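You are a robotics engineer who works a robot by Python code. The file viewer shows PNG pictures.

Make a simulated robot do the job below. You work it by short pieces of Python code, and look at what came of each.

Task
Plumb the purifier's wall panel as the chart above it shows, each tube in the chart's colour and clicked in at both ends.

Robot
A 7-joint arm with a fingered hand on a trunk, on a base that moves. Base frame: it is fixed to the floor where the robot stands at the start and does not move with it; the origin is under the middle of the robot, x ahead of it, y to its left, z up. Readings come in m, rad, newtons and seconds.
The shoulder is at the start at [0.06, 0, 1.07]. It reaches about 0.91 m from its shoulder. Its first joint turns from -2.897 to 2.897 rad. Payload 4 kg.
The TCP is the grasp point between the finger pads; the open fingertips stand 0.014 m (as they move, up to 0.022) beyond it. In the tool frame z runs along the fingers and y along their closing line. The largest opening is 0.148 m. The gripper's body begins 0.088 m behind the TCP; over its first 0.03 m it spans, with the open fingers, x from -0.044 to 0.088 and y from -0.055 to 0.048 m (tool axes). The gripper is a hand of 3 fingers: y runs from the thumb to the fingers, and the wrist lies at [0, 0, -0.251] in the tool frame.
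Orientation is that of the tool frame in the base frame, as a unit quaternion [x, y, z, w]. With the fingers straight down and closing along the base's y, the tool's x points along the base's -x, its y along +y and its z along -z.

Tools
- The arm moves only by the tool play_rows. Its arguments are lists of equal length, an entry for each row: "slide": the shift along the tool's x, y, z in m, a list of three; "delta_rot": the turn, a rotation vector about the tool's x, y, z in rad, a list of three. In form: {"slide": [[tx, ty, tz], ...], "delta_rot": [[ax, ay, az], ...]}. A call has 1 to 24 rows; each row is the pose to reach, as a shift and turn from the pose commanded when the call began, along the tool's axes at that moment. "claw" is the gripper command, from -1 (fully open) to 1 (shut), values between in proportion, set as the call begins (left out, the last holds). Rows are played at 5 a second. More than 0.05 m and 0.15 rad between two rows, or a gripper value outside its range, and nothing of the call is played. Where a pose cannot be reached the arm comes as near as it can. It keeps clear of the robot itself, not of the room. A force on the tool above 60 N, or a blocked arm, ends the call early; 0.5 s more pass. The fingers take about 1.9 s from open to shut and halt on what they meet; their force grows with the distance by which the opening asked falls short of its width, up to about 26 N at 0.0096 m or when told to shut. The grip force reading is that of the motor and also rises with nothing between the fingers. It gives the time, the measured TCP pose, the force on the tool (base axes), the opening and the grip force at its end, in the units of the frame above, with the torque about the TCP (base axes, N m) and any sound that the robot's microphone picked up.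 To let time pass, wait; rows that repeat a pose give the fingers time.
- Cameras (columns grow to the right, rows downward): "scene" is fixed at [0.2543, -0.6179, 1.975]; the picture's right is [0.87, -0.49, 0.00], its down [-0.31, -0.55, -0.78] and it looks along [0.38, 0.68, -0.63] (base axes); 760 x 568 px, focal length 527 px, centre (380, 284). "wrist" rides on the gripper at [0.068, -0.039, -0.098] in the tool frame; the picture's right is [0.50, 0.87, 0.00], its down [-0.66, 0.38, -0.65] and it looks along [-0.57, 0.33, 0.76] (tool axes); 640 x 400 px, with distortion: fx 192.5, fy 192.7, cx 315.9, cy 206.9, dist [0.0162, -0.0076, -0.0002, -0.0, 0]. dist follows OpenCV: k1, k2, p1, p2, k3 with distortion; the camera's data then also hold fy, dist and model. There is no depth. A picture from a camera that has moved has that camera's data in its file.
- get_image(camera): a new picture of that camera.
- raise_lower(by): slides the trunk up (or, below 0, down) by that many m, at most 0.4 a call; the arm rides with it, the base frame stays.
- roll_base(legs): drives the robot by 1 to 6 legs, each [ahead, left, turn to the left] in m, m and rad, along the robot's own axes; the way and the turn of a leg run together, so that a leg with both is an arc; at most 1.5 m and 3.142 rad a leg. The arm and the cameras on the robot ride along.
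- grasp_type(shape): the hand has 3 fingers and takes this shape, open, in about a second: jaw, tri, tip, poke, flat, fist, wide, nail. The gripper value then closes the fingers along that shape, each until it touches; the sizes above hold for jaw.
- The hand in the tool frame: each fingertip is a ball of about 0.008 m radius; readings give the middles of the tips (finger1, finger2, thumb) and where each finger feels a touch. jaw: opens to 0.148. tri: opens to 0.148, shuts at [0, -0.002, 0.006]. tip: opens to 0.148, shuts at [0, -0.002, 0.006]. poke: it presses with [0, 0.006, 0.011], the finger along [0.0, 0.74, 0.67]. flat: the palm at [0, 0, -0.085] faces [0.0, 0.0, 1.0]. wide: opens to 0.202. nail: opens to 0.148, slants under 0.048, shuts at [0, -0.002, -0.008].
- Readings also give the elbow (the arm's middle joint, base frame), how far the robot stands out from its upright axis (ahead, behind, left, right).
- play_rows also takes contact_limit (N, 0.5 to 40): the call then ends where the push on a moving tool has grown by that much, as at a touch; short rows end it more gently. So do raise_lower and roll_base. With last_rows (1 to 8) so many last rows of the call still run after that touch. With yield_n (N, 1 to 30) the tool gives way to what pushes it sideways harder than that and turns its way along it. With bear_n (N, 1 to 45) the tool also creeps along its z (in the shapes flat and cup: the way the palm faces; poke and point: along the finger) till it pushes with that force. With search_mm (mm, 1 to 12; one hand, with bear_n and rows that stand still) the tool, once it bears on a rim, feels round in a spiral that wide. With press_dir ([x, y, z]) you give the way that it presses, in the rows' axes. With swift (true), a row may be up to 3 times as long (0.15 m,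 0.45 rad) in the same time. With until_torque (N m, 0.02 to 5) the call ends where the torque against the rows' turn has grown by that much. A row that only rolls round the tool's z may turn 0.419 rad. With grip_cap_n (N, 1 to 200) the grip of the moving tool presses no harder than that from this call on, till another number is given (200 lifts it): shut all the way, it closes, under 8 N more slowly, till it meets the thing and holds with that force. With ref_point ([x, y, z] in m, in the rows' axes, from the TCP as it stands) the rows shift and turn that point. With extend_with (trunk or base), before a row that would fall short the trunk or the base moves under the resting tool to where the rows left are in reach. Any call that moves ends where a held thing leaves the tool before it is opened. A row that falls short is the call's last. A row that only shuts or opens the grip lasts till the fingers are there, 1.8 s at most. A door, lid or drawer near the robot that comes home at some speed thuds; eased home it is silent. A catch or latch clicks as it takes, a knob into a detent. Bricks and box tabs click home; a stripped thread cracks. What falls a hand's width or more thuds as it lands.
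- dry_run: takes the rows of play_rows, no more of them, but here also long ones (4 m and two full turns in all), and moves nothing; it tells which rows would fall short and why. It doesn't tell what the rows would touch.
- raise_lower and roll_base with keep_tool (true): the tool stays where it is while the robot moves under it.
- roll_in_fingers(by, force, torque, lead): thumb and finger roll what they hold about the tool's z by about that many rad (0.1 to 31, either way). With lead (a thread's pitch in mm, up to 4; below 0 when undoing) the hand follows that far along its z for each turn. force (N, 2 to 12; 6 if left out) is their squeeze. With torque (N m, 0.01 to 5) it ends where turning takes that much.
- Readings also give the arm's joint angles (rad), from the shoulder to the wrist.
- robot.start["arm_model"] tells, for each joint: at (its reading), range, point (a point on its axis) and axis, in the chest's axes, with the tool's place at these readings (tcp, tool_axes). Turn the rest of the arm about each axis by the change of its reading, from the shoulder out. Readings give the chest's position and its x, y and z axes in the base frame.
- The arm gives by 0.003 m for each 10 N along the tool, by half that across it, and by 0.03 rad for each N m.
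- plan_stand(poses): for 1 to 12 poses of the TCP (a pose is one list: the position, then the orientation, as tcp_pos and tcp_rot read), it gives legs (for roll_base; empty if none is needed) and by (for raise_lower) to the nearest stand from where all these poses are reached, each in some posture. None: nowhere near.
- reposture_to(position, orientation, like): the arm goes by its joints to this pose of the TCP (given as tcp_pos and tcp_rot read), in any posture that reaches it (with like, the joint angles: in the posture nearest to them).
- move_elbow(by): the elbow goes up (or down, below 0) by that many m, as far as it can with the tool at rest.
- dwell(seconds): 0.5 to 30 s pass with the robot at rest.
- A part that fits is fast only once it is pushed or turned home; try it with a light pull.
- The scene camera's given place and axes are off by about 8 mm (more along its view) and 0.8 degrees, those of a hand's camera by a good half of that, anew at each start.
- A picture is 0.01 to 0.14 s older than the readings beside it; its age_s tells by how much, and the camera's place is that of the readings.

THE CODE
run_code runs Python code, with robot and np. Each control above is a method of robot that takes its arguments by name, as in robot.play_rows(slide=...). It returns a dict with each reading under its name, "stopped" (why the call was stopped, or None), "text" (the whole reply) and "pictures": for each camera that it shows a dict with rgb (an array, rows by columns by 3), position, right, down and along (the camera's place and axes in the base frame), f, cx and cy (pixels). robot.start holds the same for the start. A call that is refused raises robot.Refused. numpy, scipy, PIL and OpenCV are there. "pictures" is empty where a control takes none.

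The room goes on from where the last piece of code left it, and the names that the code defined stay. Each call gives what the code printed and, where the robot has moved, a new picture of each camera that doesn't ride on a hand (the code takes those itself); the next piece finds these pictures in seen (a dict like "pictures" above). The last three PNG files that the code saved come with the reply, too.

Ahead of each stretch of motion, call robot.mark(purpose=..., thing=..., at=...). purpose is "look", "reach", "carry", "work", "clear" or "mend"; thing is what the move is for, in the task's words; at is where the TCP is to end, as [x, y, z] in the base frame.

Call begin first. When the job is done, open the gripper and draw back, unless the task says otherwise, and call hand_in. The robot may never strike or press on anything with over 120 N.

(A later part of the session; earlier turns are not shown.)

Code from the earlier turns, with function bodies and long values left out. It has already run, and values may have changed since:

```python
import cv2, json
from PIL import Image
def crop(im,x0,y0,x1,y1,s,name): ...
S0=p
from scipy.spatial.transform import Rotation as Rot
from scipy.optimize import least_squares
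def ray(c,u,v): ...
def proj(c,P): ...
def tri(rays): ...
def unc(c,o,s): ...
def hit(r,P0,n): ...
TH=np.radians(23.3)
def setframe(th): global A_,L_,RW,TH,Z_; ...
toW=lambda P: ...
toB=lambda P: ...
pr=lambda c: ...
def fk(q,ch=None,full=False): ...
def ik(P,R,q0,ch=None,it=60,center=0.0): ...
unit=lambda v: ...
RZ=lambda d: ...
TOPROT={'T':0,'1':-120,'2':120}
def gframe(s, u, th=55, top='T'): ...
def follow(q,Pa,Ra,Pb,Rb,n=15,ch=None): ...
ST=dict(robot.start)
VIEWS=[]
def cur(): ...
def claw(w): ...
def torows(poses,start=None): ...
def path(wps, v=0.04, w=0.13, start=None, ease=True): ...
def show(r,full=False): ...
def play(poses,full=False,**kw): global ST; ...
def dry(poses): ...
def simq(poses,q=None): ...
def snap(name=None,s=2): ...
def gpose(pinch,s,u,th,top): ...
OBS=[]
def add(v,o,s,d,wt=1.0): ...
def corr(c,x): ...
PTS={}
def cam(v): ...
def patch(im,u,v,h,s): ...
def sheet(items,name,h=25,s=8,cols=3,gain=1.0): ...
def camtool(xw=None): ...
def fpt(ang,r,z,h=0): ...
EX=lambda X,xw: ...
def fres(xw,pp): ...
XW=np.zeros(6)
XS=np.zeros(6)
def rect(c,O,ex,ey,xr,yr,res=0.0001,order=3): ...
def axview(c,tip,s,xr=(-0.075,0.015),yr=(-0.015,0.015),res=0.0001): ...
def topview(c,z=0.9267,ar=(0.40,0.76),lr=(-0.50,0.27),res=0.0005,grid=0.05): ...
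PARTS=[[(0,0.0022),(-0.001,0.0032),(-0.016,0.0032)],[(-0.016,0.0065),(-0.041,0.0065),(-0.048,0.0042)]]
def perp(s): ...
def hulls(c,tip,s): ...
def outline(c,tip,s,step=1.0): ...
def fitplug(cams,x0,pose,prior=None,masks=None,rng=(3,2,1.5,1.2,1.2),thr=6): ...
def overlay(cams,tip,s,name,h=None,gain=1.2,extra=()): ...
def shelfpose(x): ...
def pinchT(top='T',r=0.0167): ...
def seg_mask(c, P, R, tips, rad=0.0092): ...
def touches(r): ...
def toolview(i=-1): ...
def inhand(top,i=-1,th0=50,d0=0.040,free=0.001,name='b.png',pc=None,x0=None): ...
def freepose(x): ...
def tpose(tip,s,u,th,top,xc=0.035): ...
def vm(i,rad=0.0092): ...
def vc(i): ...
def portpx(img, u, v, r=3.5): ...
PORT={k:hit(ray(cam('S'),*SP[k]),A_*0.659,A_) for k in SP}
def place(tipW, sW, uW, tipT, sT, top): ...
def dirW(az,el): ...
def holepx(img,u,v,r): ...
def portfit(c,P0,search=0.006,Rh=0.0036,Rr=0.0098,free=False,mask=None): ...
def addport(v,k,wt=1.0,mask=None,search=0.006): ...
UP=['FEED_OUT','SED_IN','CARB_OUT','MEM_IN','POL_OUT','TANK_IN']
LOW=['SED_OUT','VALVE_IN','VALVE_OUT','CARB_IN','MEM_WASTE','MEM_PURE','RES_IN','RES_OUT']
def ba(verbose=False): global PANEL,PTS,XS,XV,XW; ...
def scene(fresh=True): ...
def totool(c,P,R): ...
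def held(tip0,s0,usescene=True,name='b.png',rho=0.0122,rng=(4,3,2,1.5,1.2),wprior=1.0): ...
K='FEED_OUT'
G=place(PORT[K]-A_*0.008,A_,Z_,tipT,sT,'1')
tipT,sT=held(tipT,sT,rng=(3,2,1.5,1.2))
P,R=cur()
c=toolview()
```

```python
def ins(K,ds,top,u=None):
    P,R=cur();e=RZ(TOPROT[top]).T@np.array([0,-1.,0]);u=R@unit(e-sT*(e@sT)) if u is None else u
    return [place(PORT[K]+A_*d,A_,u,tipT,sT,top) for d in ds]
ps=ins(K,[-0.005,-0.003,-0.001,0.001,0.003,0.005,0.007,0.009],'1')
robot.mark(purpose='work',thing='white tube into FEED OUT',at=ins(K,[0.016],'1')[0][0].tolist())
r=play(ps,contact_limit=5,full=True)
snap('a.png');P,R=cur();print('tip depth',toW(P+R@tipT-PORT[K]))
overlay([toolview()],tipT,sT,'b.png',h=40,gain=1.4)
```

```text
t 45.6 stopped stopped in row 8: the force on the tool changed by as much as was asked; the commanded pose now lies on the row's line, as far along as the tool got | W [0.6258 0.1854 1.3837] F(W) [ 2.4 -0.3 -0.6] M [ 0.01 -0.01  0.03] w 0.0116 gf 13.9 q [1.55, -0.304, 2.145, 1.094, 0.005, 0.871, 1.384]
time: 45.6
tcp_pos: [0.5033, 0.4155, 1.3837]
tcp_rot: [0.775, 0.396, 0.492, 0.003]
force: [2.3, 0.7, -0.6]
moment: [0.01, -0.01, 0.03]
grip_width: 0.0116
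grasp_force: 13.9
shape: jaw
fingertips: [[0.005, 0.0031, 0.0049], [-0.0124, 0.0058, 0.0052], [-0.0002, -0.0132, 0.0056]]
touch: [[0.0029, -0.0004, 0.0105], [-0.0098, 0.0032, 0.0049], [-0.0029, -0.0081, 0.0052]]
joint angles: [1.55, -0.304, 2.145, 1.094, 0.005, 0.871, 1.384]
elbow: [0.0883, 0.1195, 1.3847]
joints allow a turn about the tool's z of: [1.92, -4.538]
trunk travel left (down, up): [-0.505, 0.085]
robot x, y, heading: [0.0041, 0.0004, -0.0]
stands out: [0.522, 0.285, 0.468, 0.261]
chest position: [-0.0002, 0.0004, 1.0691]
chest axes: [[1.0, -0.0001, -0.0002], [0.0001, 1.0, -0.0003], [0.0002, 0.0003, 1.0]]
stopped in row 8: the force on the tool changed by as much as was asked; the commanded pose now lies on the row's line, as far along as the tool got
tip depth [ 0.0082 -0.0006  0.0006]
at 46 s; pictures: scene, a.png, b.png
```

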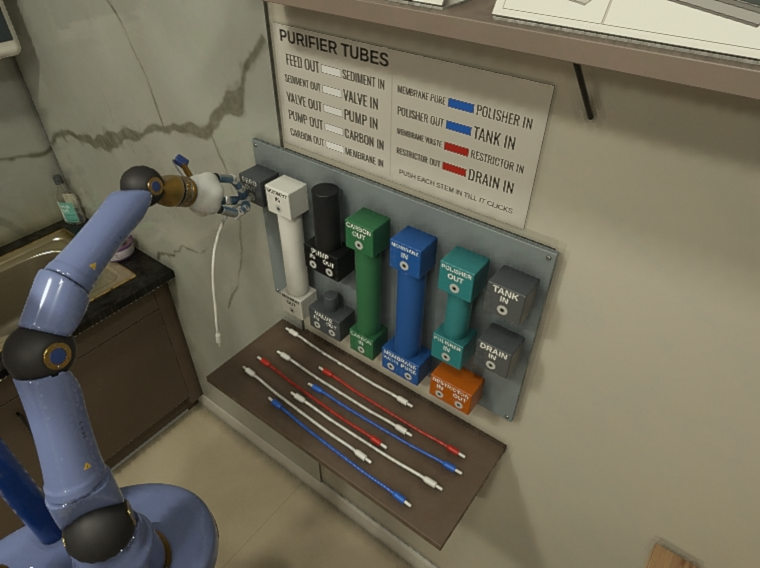

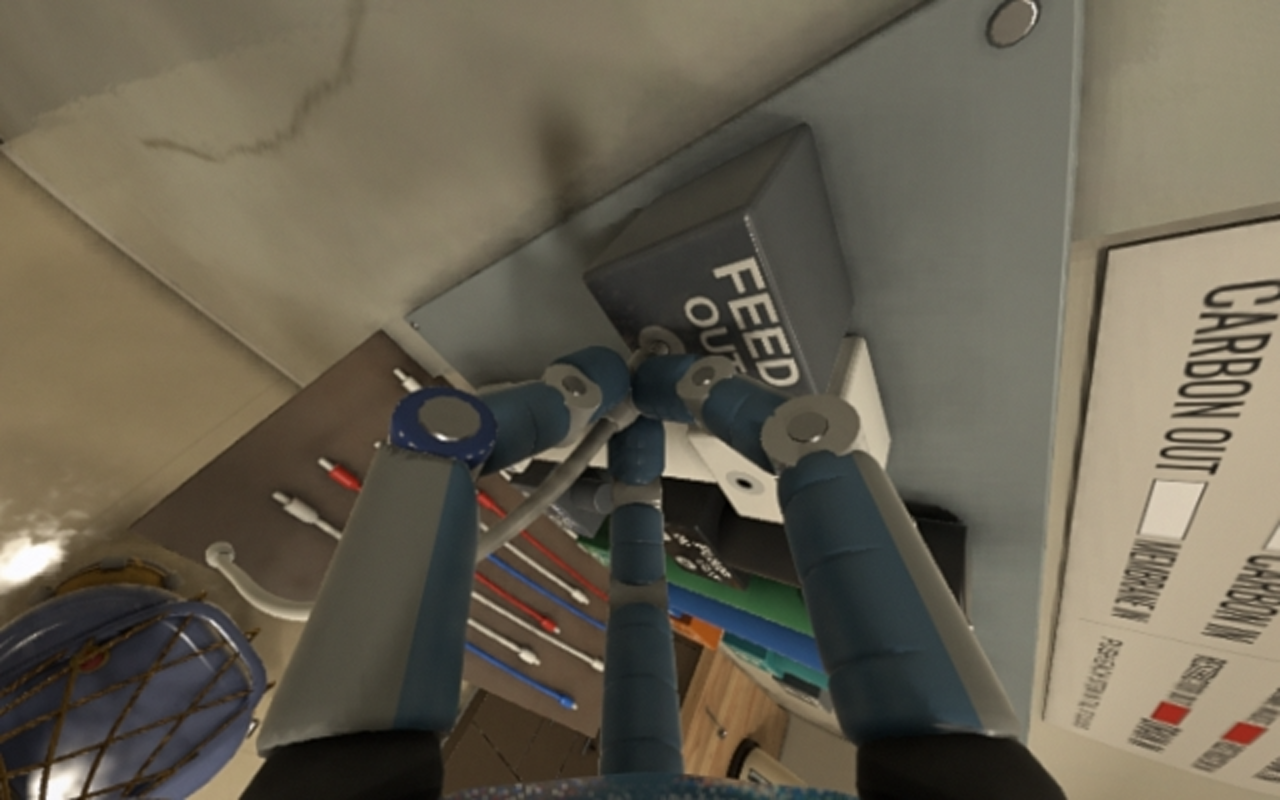

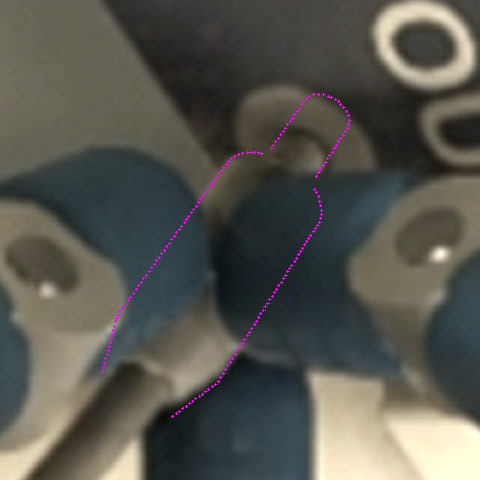

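```python
P,R=cur()
r=play([(P+A_*d,R) for d in np.arange(0.002,0.0181,0.002)],contact_limit=22,full=True)
snap('a.png');P,R=cur();print('tip depth',toW(P+R@tipT-PORT[K]))
overlay([toolview()],tipT,sT,'b.png',h=40,gain=1.6)
```

```text
t 47.9 stopped None | W [0.6345 0.1855 1.3854] F(W) [-14.3  -0.4  -2.2] M [-0.05  0.12  0.03] w 0.0124 gf 13.8 q [1.642, -0.354, 2.178, 1.018, 0.089, 0.904, 1.333]
time: 47.9
tcp_pos: [0.5113, 0.419, 1.3854]
tcp_rot: [0.777, 0.398, 0.488, 0.001]
force: [-13.0, -6.0, -2.2]
moment: [-0.09, 0.09, 0.03]
grip_width: 0.0124
grasp_force: 13.8
shape: jaw
fingertips: [[0.0048, 0.0015, 0.0027], [-0.0141, 0.0046, 0.0039], [0.0002, -0.0113, 0.0058]]
touch: [[0.0007, -0.0016, 0.0089], [-0.0113, 0.0013, 0.0051], [-0.0027, -0.0075, 0.0046]]
joint angles: [1.642, -0.354, 2.178, 1.018, 0.089, 0.904, 1.333]
elbow: [0.099, 0.1336, 1.3785]
joints allow a turn about the tool's z of: [1.92, -4.363]
trunk travel left (down, up): [-0.505, 0.085]
robot x, y, heading: [0.0039, 0.0004, -0.0]
stands out: [0.531, 0.285, 0.472, 0.261]
chest position: [-0.0016, -0.0006, 1.0689]
chest axes: [[1.0, 0.0001, 0.0019], [-0.0001, 1.0, 0.0006], [-0.0019, -0.0006, 1.0]]
heard: snap
tip depth [ 0.0169 -0.0004  0.0019]
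at 48 s; pictures: scene, a.png, b.png
```

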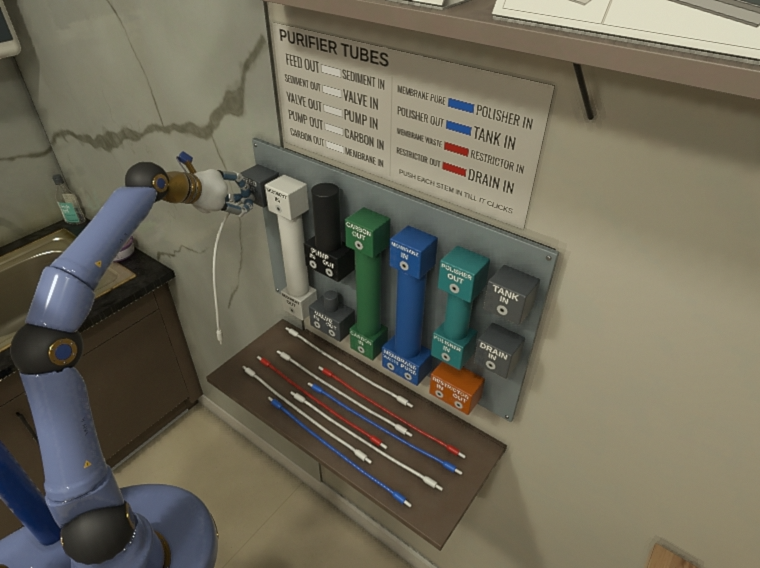

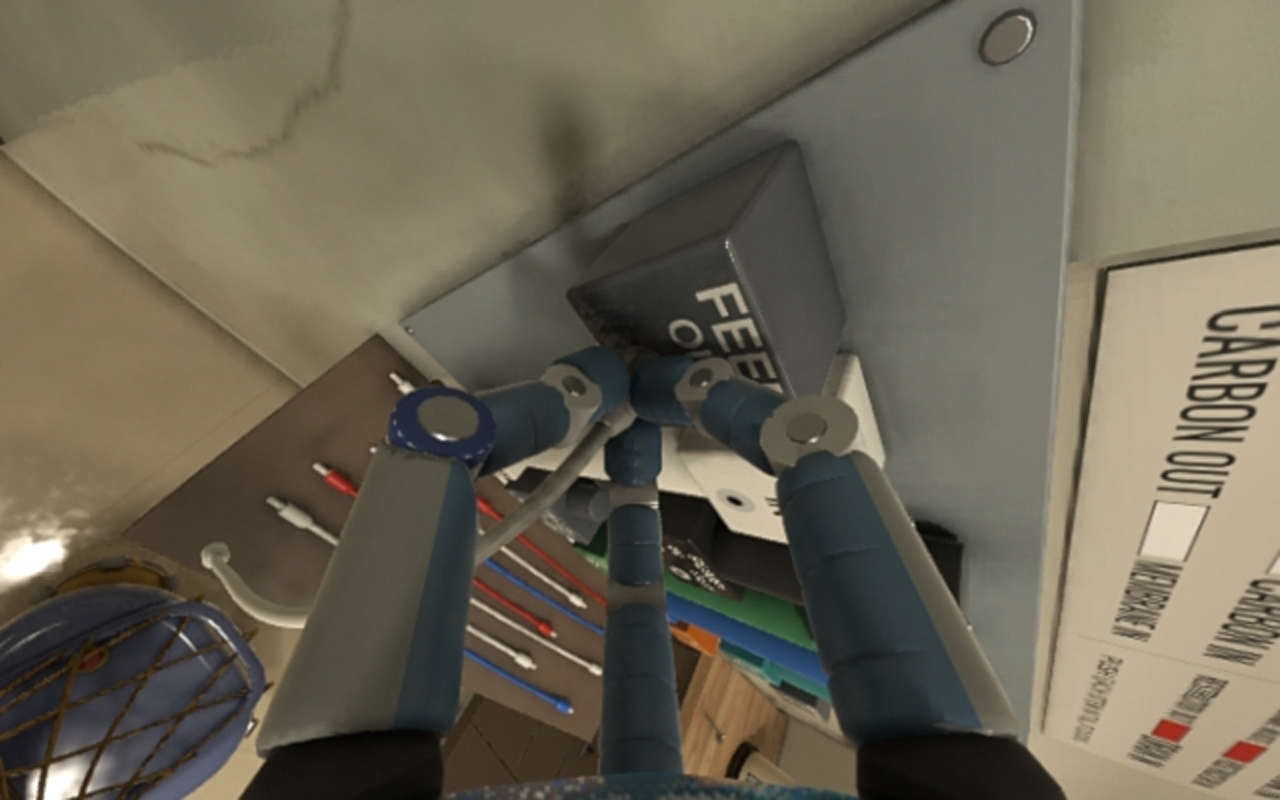

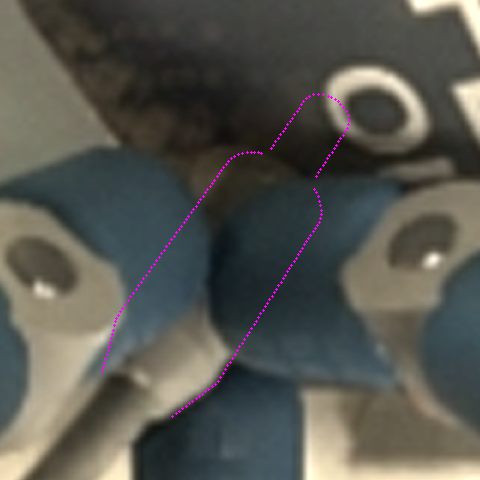

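```python
P,R=cur()
r=play([(P-A_*d,R) for d in(0.005,0.010,0.013,0.0155)],full=True)
P,R=cur();print('tip depth',toW(P+R@tipT-PORT[K]))
```

```text
t 49.2 stopped None | W [0.6321 0.1866 1.3828] F(W) [11.1  0.8  1.6] M [ 0.08 -0.13 -0.04] w 0.0113 gf 14.3 q [1.566, -0.319, 2.14, 1.08, 0.037, 0.867, 1.367]
time: 49.2
tcp_pos: [0.5087, 0.4191, 1.3828]
tcp_rot: [0.775, 0.395, 0.493, 0.003]
force: [9.9, 5.1, 1.6]
moment: [0.12, -0.09, -0.04]
grip_width: 0.0113
grasp_force: 14.3
shape: jaw
fingertips: [[0.0067, 0.0027, 0.0033], [-0.0121, 0.007, 0.0051], [0.0002, -0.0113, 0.0058]]
touch: [[0.0044, 0.0001, 0.0114], [-0.0101, 0.003, 0.0048], [-0.0042, -0.0084, 0.0049]]
joint angles: [1.566, -0.319, 2.14, 1.08, 0.037, 0.867, 1.367]
elbow: [0.0923, 0.1248, 1.3856]
joints allow a turn about the tool's z of: [1.92, -4.363]
trunk travel left (down, up): [-0.505, 0.085]
robot x, y, heading: [0.0042, 0.0005, -0.0]
stands out: [0.528, 0.285, 0.47, 0.261]
chest position: [0.0013, 0.002, 1.0703]
chest axes: [[1.0, -0.0002, -0.0013], [0.0002, 1.0, -0.0008], [0.0013, 0.0008, 1.0]]
tip depth [ 0.0146  0.0006 -0.0002]
at 49 s; pictures: scene
```

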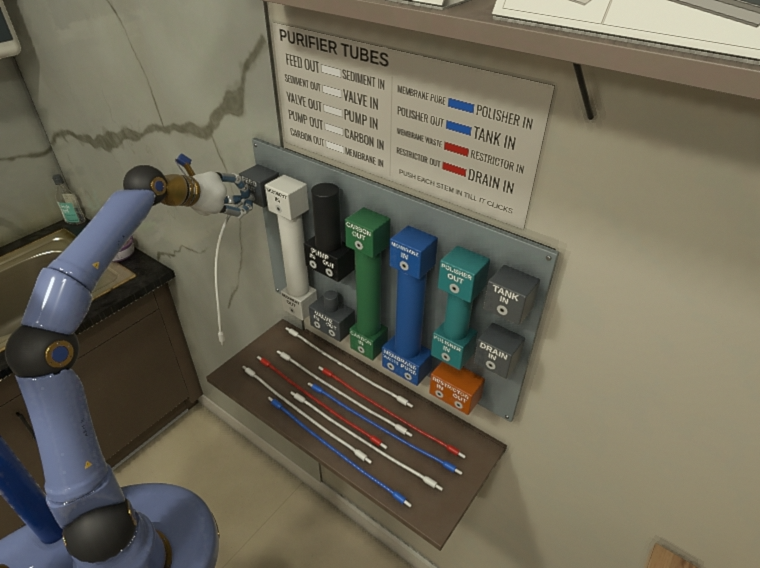

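```python
snap('a.png');cS=scene();crop(cS['rgb'],190,290,260,370,10,'b.png')
X,e=tri([ray(cS,221.5,342),ray(vc(-1),106.5,276)]);print(toW(X),e)
P,R=cur()
s2=-Z_;u2=dirW(160,0)
G2=tpose(X-Z_*0.005,s2,u2,58,'T')
def rollR(R,d):return R@RZ(d)
def mixR(Ra,Rb,f):return Ra@Rot.from_rotvec(f*Rot.from_matrix(Ra.T@Rb).as_rotvec()).as_matrix()
pre=(G2[0]+u2*0.06+Z_*0.01,G2[1])
print(np.degrees(Rot.from_matrix(R.T@pre[1]).as_rotvec()))
wA=(P+toB([-0.035,0,0.035]),R);wB=(toB([0.44,0.19,1.40]),mixR(R,pre[1],0.25));wC=(toB([0.41,0.20,1.22]),mixR(R,pre[1],0.7))
ps=path([wA,wB,wC,pre]);dry(ps);print(simq(ps)[::3])
```

```text
[0.4911 0.1859 1.0415] [np.float64(0.0004951147304585378), np.float64(0.0004951147304586226)]
[ 14.2767 -29.0532 -44.3334]
15 rows; dry: every row is in reach
fingertips at the last pose, as now bent (base frame): [[0.313, 0.362, 1.087], [0.318, 0.344, 1.089], [0.301, 0.355, 1.079]]
[[ 1.5131 -0.3179  2.0708  1.0535  0.059   0.9096  1.3544  0.    ]
 [ 0.6772  0.1355  1.9427  1.2652 -0.8043  1.1828  1.8053  0.    ]
 [ 0.6959  0.2892  2.2999  1.417  -0.9563  1.5013  1.8007  0.    ]
 [ 0.6537  0.3373  2.2465  1.7284 -0.935   1.4275  1.8283  0.    ]
 [ 0.483   0.1705  1.8743  1.9035 -0.7891  1.1792  1.6774  0.    ]]
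at 49 s; pictures: scene, a.png, b.png
```

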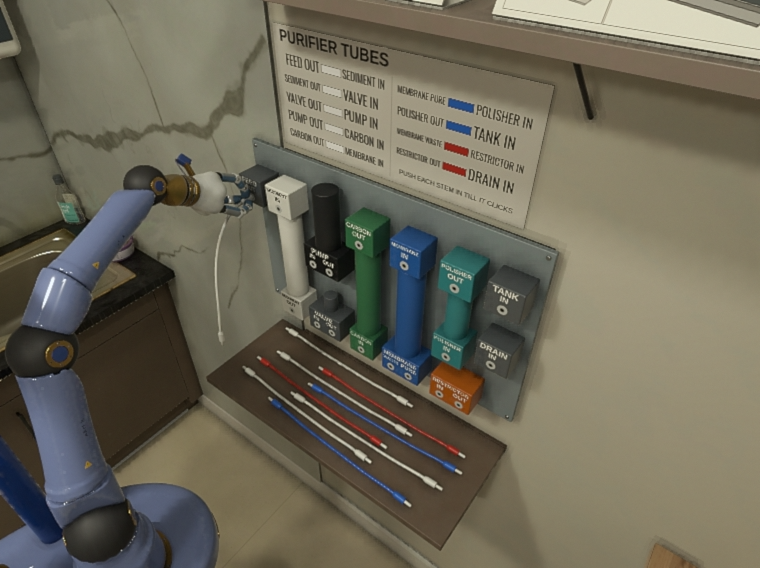

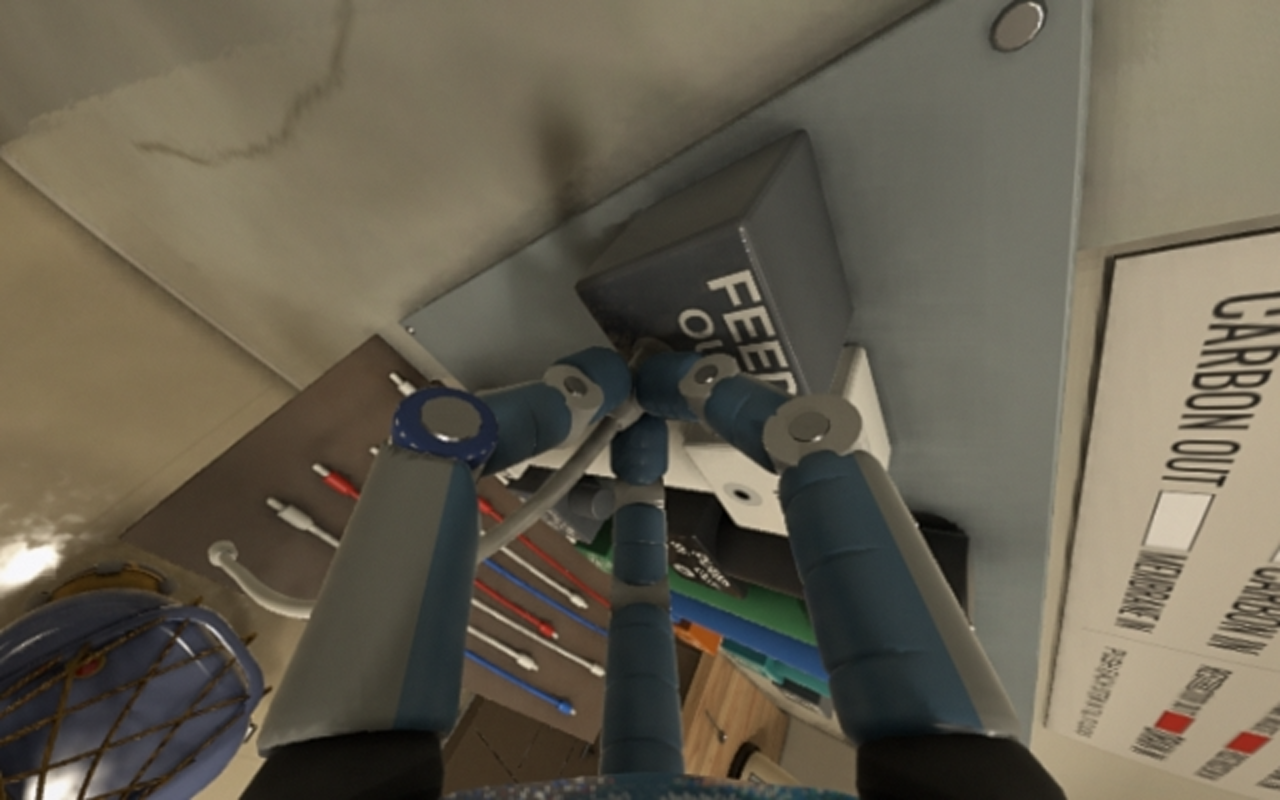

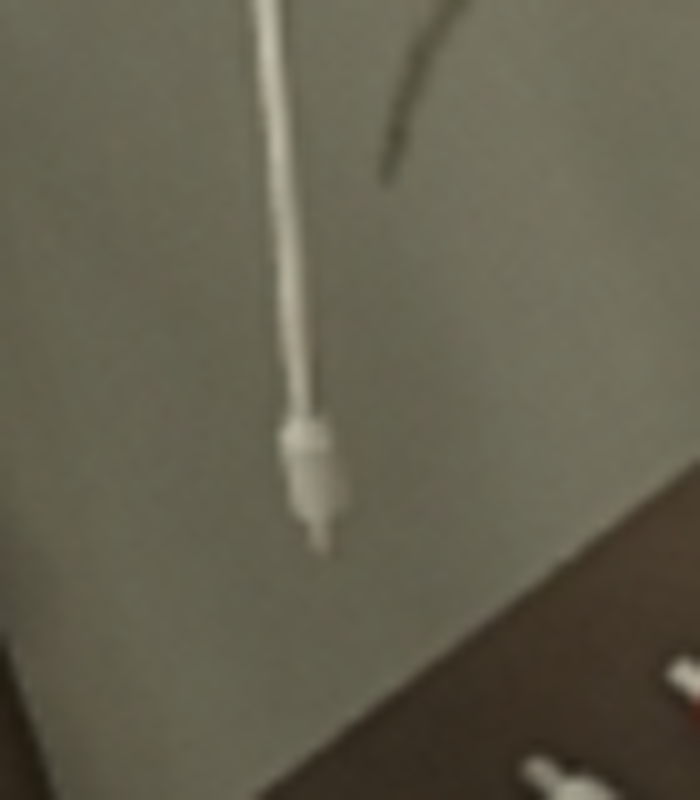

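```python
robot.mark(purpose='clear',thing='white tube',at=wA[0].tolist())
P,R=cur()
r=play([(P+A_*d,R) for d in(0.004,0.0065,0.0065,0.0065)],claw=claw(0.036));print(ST['fingertips'])
robot.mark(purpose='reach',thing='free end of the white tube',at=pre[0].tolist())
r=play(path([wA,wB,wC,pre]));print(ST['fingertips'])
snap('a.png');cS=scene();crop(cS['rgb'],150,150,330,400,4,'b.png')
```

```text
t 50.6 stopped None | W [0.6334 0.1865 1.3841] F(W) [-1.9  0.4  0.3] M [ 0.03 -0.04 -0.01] w 0.0356 gf 0.1 q [1.593, -0.335, 2.15, 1.058, 0.061, 0.883, 1.353]
    mean force : [-0.54, -0.25, 0.16]
    touch : [[0.0233, 0.0135, 0.0119], None, None]
    joints allow a turn about the tool's z of : [1.92, -4.363]
[[0.0206, 0.0119, 0.0046], [-0.023, 0.0134, 0.0061], [0.0005, -0.0258, 0.0065]]
t 54.2 stopped None | W [0.4295 0.208  1.0861] F(W) [-0.   0.2 -0.3] M [ 0.01 -0.01 -0.05] w 0.036 gf 0.0 q [0.857, -0.18, 1.984, 1.92, -0.41, 0.927, 1.312]
    joints allow a turn about the tool's z of : [0.873, -4.363]
[[0.0237, 0.0127, 0.0056], [-0.0216, 0.013, 0.0057], [0.0005, -0.0258, 0.0065]]
at 54 s; pictures: scene, a.png, b.png
```

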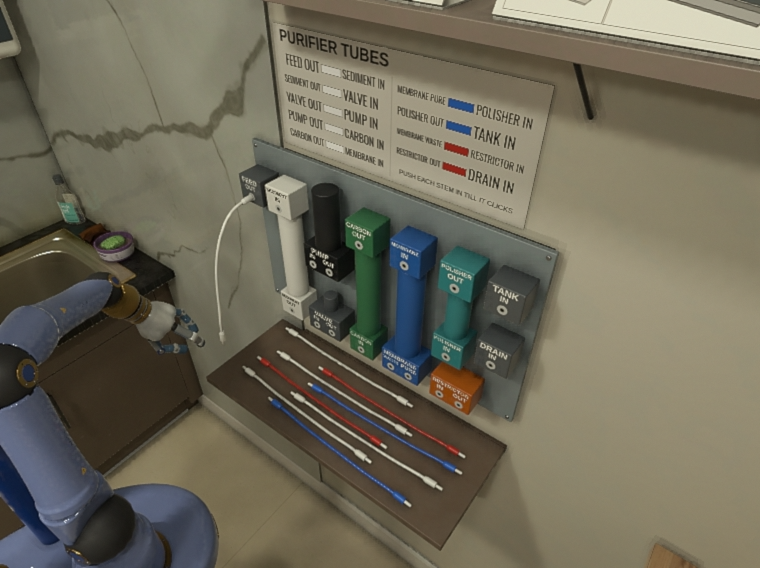

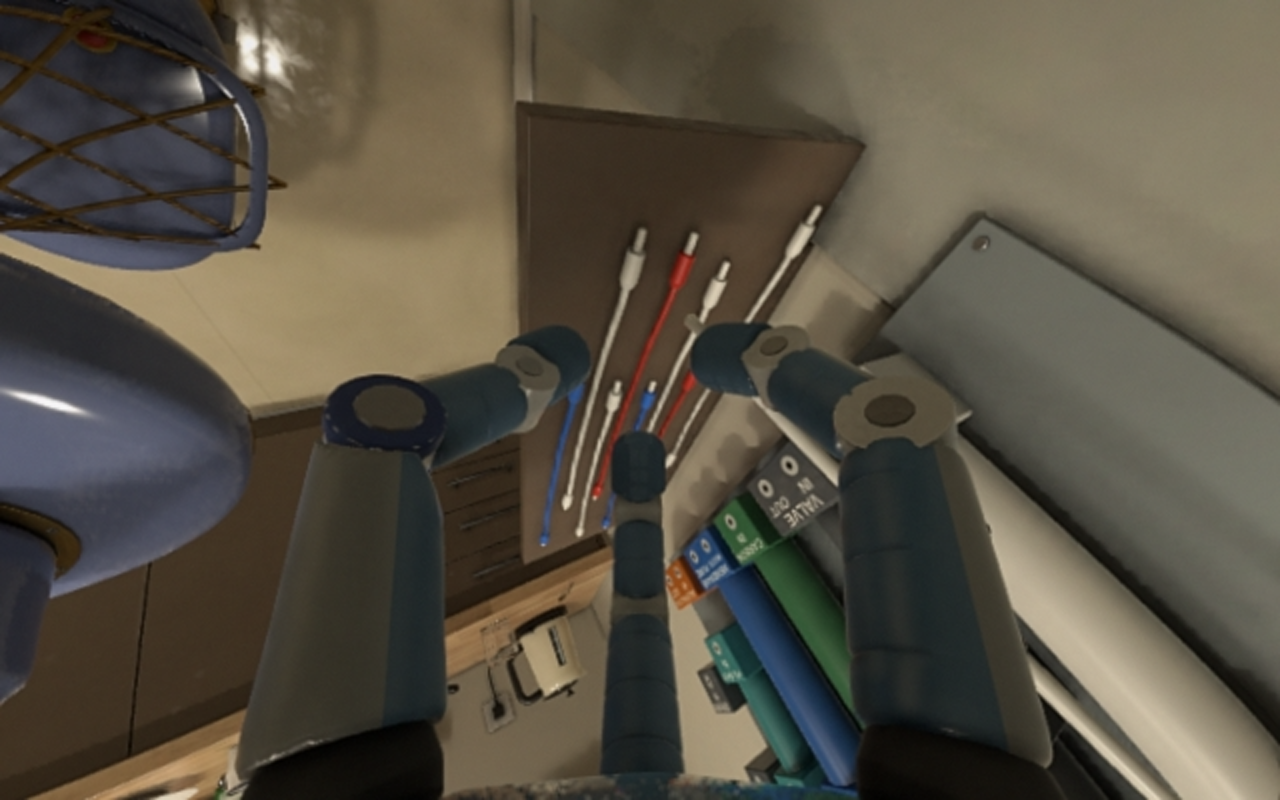

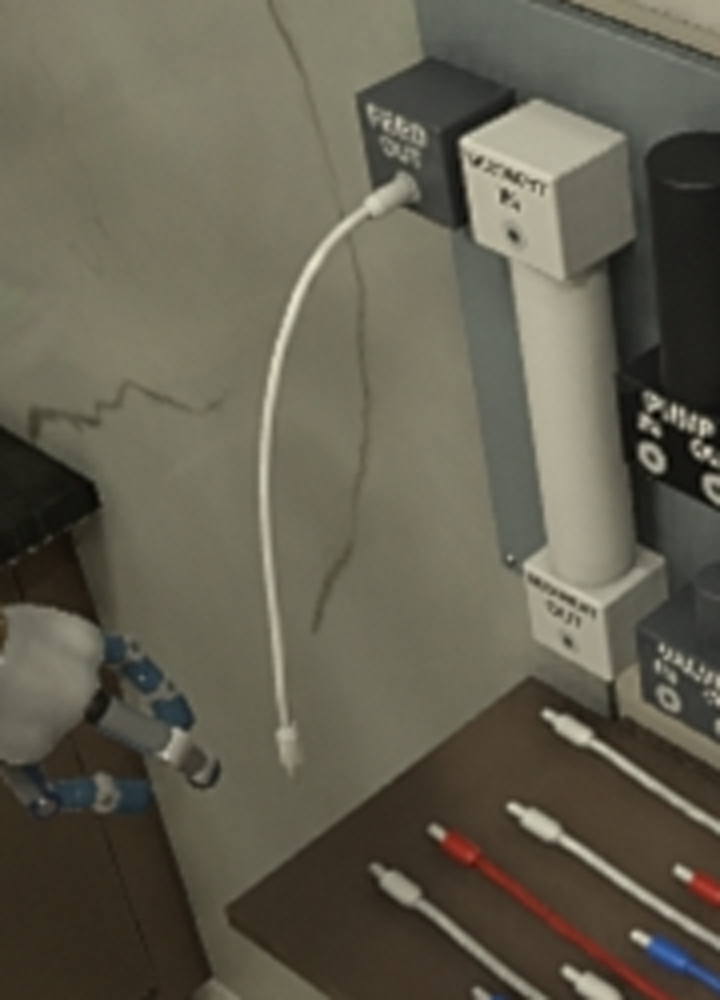

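```python
def hangpose(x): return toB(x[:3]),toB(unit([x[3],x[4],-1]))
def fitfree(tip0,s0,cams,masks,name='b.png',sp=0.01,sd=0.15,rng=(3,2,1.5,1.2,1.2),hs=None,thr=4):
    e1,e2=perp(s0);pose=lambda x:(tip0+x[:3],unit(s0+x[3]*e1+x[4]*e2))
    x=fitplug(cams,np.zeros(5),pose,lambda x:x/[sp,sp,sp,sd,sd],masks,rng=rng,thr=thr);tip,s=pose(x)
    print('tip W',toW(tip),'dir W',toW(s));ov(cams,tip,s,name);return tip,s
def ov(cams,tip,s,name='b.png'):
    it=[]
    for c in cams:
        h=40 if 'dist' in c else 16
        X,_=outline(c,tip,s,0.7 if h>20 else 0.4);uv=proj(c,X);m=uv.mean(0);S=480//(2*h)
        t=np.clip(patch(c['rgb'],m[0],m[1],h,S)*1.3,0,255).astype(np.uint8)
        for q in uv:cv2.circle(t,(int(round((q[0]-m[0]+h)*S)),int(round((q[1]-m[1]+h)*S))),1,(255,0,255),-1)
        it.append(t)
    Image.fromarray(np.hstack(it)).save(name)
X,e=tri([ray(cS,*unc((292,771),(150,150),4)),ray(vc(-1),345.3,159.8)]);print(toW(X),e)
tip,s=fitfree(X-Z_*0.002,-Z_,[vc(-1),cS],[vm(-1),None])
for px in[(1100,730),(800,441)]:print(toW(hit(ray(vc(-1),*unc(px,(0,0),2)),tip,L_)))
```

```text
[0.4945 0.1876 1.0347] [np.float64(0.0013136400473328757), np.float64(0.0013136400473327992)]
fit n [29, 47] rms 0.48 sd [0.0006 0.0002 0.0005 0.0165 0.0159]
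tip W [0.4938 0.1869 1.0309] dir W [-0.0478  0.0871 -0.9951]
[0.5173 0.1869 1.2226]
[0.4983 0.1869 1.1101]
at 54 s; pictures: b.png
```

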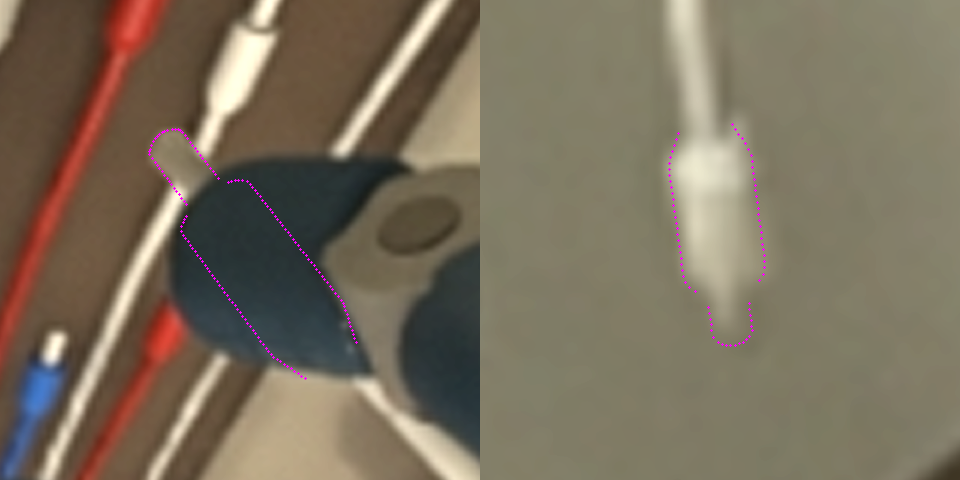

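```python
tip=toB([0.494,0.187,1.032]);s=unit(toB([-0.05,0.02,-1]))
G=tpose(tip,s,u2,63,'T',0.034)
robot.mark(purpose='reach',thing='free end of the white tube',at=G[0].tolist())
r=play(path([(G[0]+u2*0.03,mixR(cur()[1],G[1],0.7)),G],v=0.02))
snap('a.png');tip,s=fitfree(tip,s,[vc(-1),scene()],[vm(-1),seg_mask(cam('S'),*cur(),np.array(ST['fingertips']),0.011)],sp=0.004,sd=0.08)
G=tpose(tip,s,u2,63,'T',0.034);print('corr',toW(G[0]-cur()[0]))
```

```text
t 55.6 stopped None | W [0.4944 0.185  1.0722] F(W) [-0.1 -0.7  0.1] M [ 0.01 -0.02  0.01] w 0.036 gf 0.1 q [1.311, -0.354, 2.131, 1.738, -0.014, 0.923, 0.841]
    joints allow a turn about the tool's z of : [0.698, -4.014]
fit n [110, 40] rms 0.37 sd [0.0003 0.0002 0.0003 0.0107 0.0041]
tip W [0.4943 0.1867 1.0295] dir W [-0.0734  0.0327 -0.9968]
corr [ 0.0003  0.0014 -0.0033]
at 56 s; pictures: scene, a.png, b.png
```

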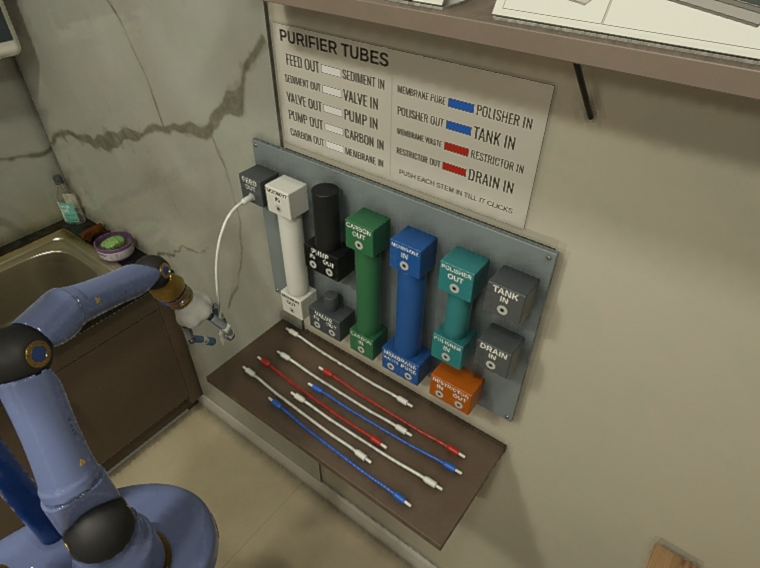

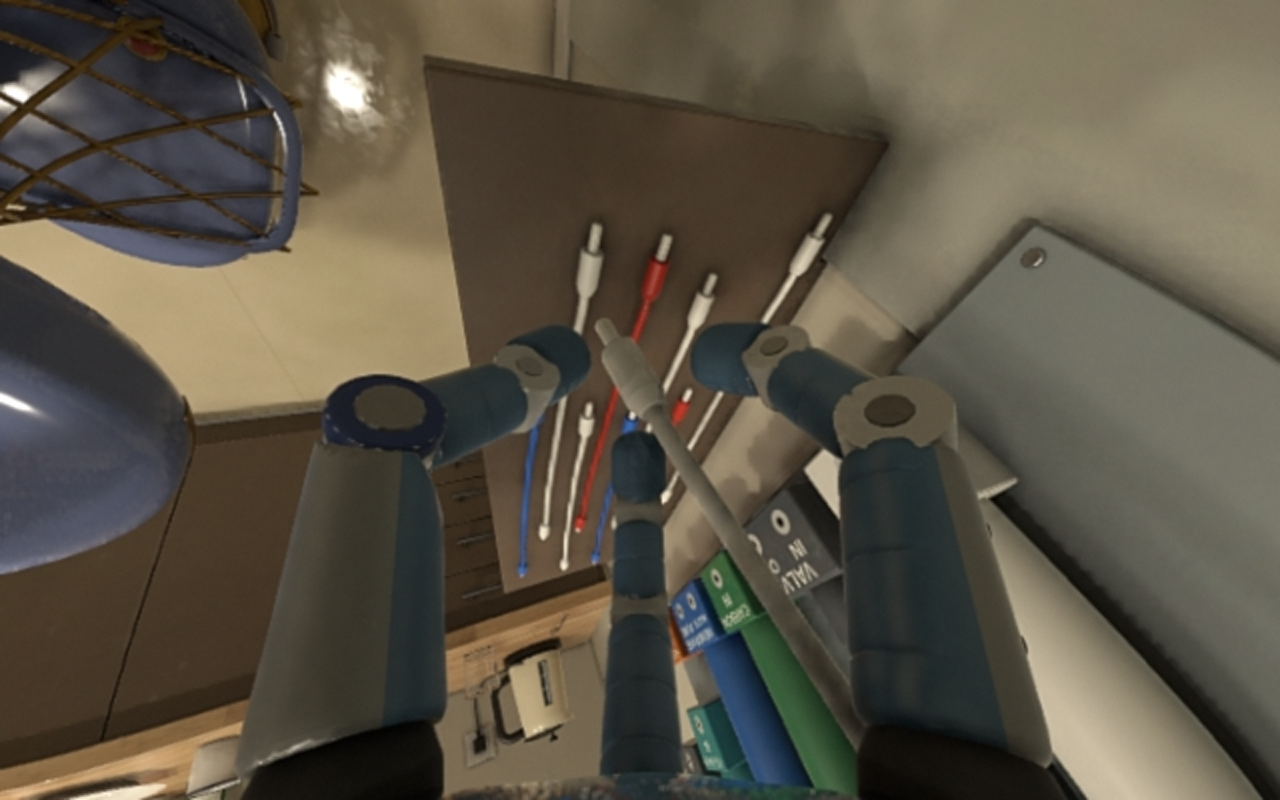

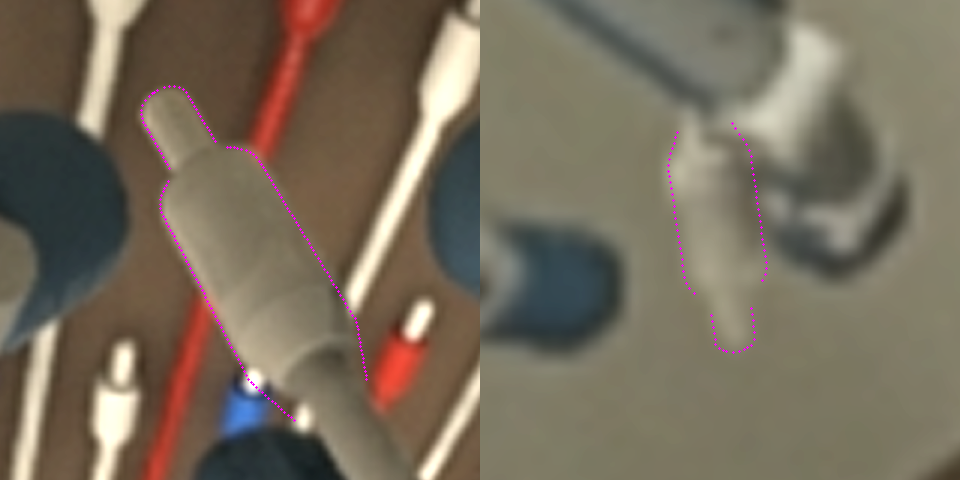

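```python
PARTS[1]=[(-0.016,0.0065),(-0.040,0.0065),(-0.046,0.0043)]
def nominal(top,th=66,xc=0.0355):
    Q=RZ(TOPROT[top]).T;t=np.radians(th);s=Q@np.array([0,-np.cos(t),np.sin(t)]);return np.array([0,0,0.005])+xc*s,s
def tippose(tipW,R,tipT): return np.array(tipW)-R@tipT,R
def swing(Ra,Rb,sign,fs):
    # orientations between Ra and Rb, turning about the tool's z in the given sense
    v=Rot.from_matrix(Ra.T@Rb).as_rotvec();a=np.linalg.norm(v)
    if np.sign(v[2])!=sign:v=v/a*(a-2*np.pi)
    print('turn',np.degrees(v).round(0));return [Ra@Rot.from_rotvec(f*v).as_matrix() for f in fs]
K='SED_IN';TOP='T';tipT,sT=nominal(TOP)
uF=Z_*np.cos(np.radians(35))-L_*np.sin(np.radians(35))
def carry2(R0_):
    F=place(PORT[K]-A_*0.012,A_,uF,tipT,sT,TOP);Rs=swing(R0_,F[1],-1,(0.28,0.58,0.86))
    return [tippose(toB(p_),R_,tipT) for p_,R_ in zip(([0.52,0.085,1.10],[0.56,0.05,1.23],[0.605,0.08,1.345]),Rs)]+[F]
ps=path(carry2(G[1]),start=G,w=0.145);dry(ps);print(simq(ps)[::3])
```

```text
turn [ -56.  -51. -152.]
22 rows; dry: every row is in reach
fingertips at the last pose, as now bent (base frame): [[0.521, 0.319, 1.351], [0.507, 0.353, 1.377], [0.537, 0.324, 1.394]]
[[ 1.2964 -0.3633  2.0929  1.7415  0.0047  0.9314  0.7575  0.    ]
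 [ 1.1129 -0.3258  1.9029  1.8104 -0.2274  0.8956  0.4992  0.    ]
 [ 0.8649 -0.2603  1.6886  1.883  -0.5149  0.8415  0.3011  0.    ]
 [ 0.4162 -0.2113  1.2523  1.9346 -0.7635  0.777   0.0454  0.    ]
 [ 0.1805 -0.2821  0.9228  1.9514 -0.7742  0.5919 -0.4083  0.    ]
 [-0.0573 -0.2729  0.6368  1.9006 -0.7173  0.4466 -0.9428  0.    ]
 [-0.4316 -0.2027  0.243   1.7872 -0.4581  0.3611 -1.6861  0.    ]
 [-0.8215 -0.0942 -0.1962  1.6146  0.0482  0.3893 -2.5582  0.    ]]
at 56 s; pictures: scene
```

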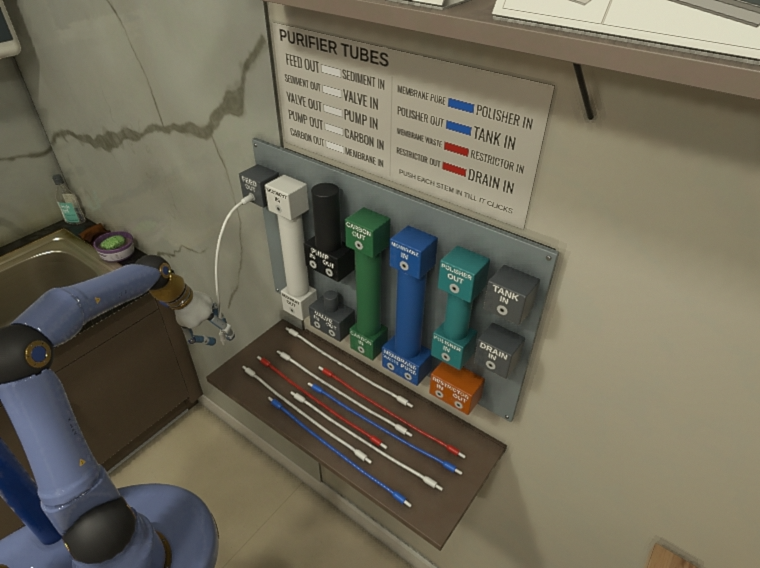

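```python
def close(G,cap=14):
    P,R=cur()
    r=play([(P+(G[0]-P)*f,mixR(R,G[1],f)) for f in(0.6,1,1,1,1,1)],claw=1.0,grip_cap_n=cap)
    T=np.array(ST['fingertips']);print('tips',T.tolist());snap()
    sides=[np.linalg.norm(T[i]-T[(i+1)%3]) for i in range(3)];print('sides',np.round(sides,4))
    return min(sides)>0.017 and max(sides)<0.028 and ST['grasp_force']>0.7*cap
ok=close(G)
ov([toolview()],tipT,sT,'c.png')
if ok:
    wps=carry2(cur()[1]);robot.mark(purpose='carry',thing='free end of the white tube',at=wps[-1][0].tolist())
    r=play(path(wps,w=0.145));print(ST['fingertips']);snap('a.png');tipT,sT=held(tipT,sT,rng=(5,4,3,2,1.5,1.2))
    print('off',toW(cur()[0]+cur()[1]@tipT-PORT[K]))
```

```text
t 57.3 stopped None | W [0.495  0.1875 1.0691] F(W) [-0.1  0.   0. ] M [-0.01 -0.02  0.02] w 0.0098 gf 13.9 q [1.344, -0.363, 2.15, 1.724, 0.026, 0.941, 0.819]
    mean force : [-0.09, -0.13, 0.14]
    touch : [[0.0057, 0.0042, 0.005], [-0.0047, 0.0033, 0.0055], [0.0009, -0.0073, 0.0074]]
    joints allow a turn about the tool's z of : [1.92, -4.014]
tips [[0.011, 0.0059, 0.0051], [-0.0098, 0.0053, 0.006], [-0.0003, -0.0119, 0.0052]]
sides [0.0208 0.0197 0.0211]
turn [ -56.  -52. -152.]
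t 62.2 stopped None | W [0.6042 0.0991 1.3755] F(W) [-0.8 -0.  -0.4] M [-0.01 -0.05  0.01] w 0.0102 gf 13.9 q [0.764, 0.613, 2.059, 1.62, -1.358, 0.812, -1.644]
    touch : [[0.0067, 0.0035, 0.005], [-0.0055, 0.0035, 0.0046], [0.001, -0.0064, 0.0066]]
    joints allow a turn about the tool's z of : [5.411, -1.396]
[[0.0101, 0.0065, 0.0049], [-0.0089, 0.0051, 0.0052], [-0.0003, -0.0119, 0.0052]]
fit n [61, 35] rms 0.54 sd [0.0002 0.0002 0.0003 0.0081 0.0083]
tipT [ 0.0045 -0.013   0.0373] sT [ 0.0848 -0.3917  0.9162] theta 66.4 d [0.0102 0.011  0.0118] ax [-0.0368 -0.0376 -0.0302]
  tip W [0.6435 0.0973 1.3703] dir W [ 0.9966 -0.0592 -0.058 ]
off [-0.0131 -0.0041 -0.0047]
at 62 s; pictures: scene, c.png, a.png, b.png
```

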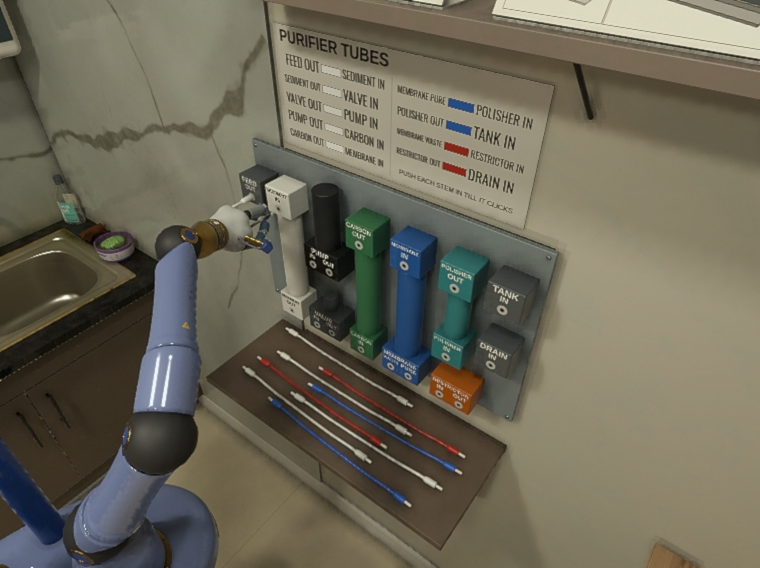

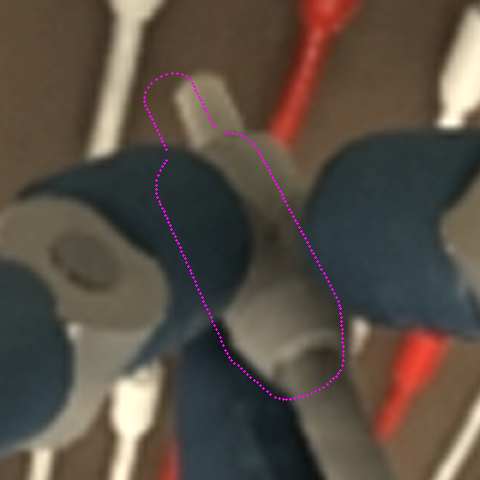

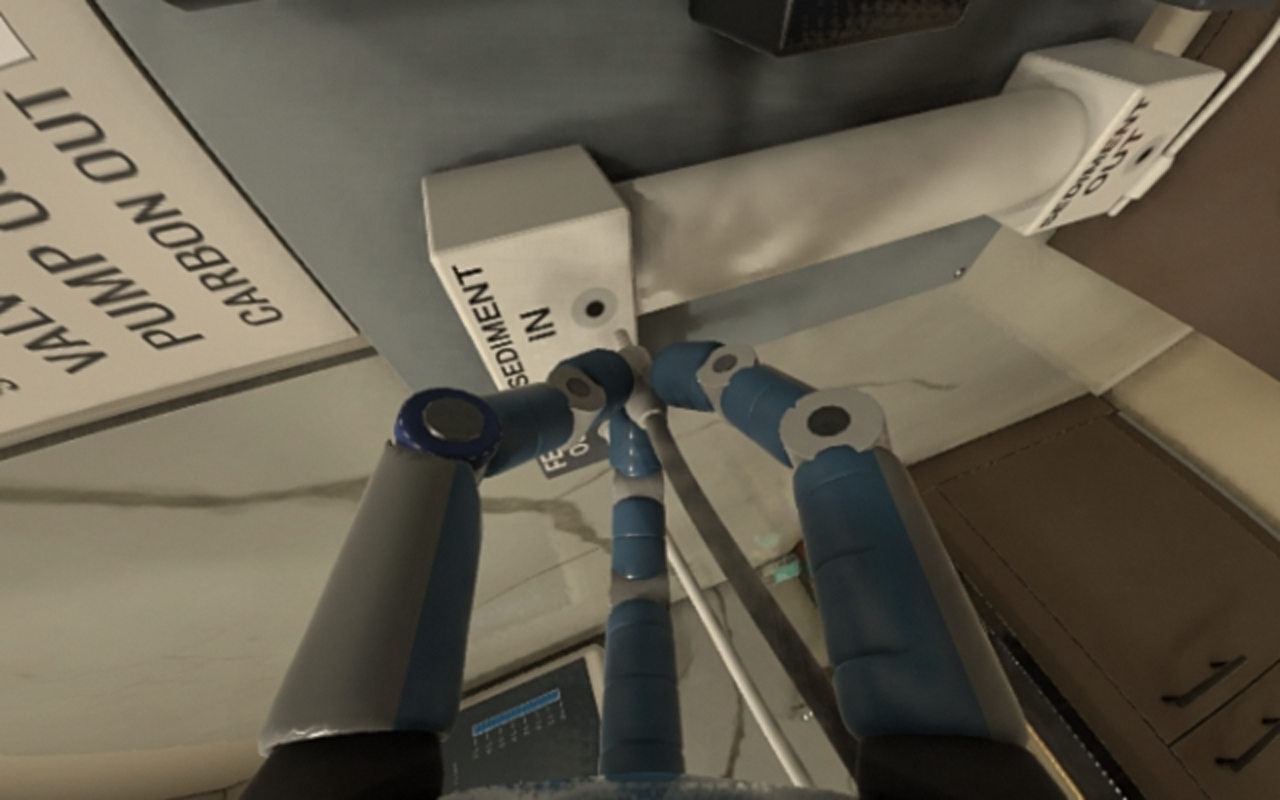

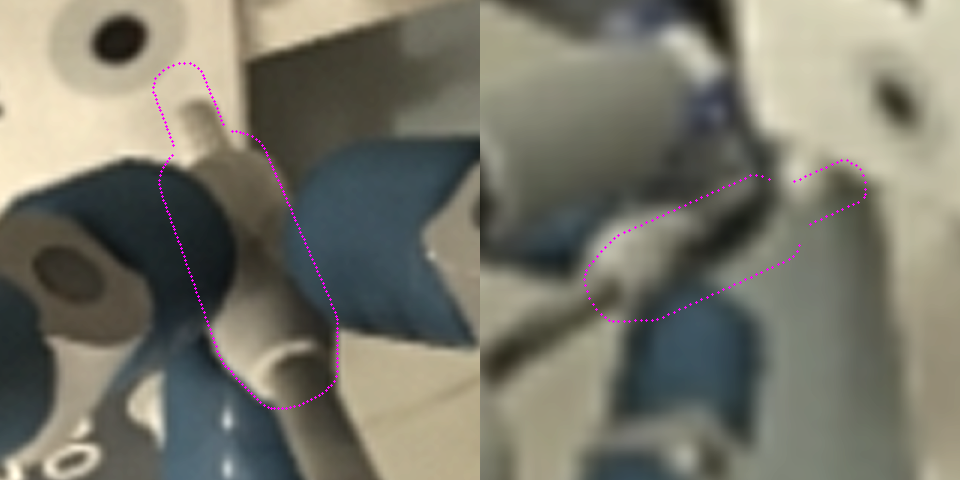

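```python
snap();crop(np.clip(VIEWS[-1]['rgb']*1.3,0,255).astype(np.uint8),280,140,360,230,10,'a.png')
cS=scene();crop(cS['rgb'],240,185,290,235,16,'b.png')
```

```text
at 62 s; pictures: a.png, b.png
```

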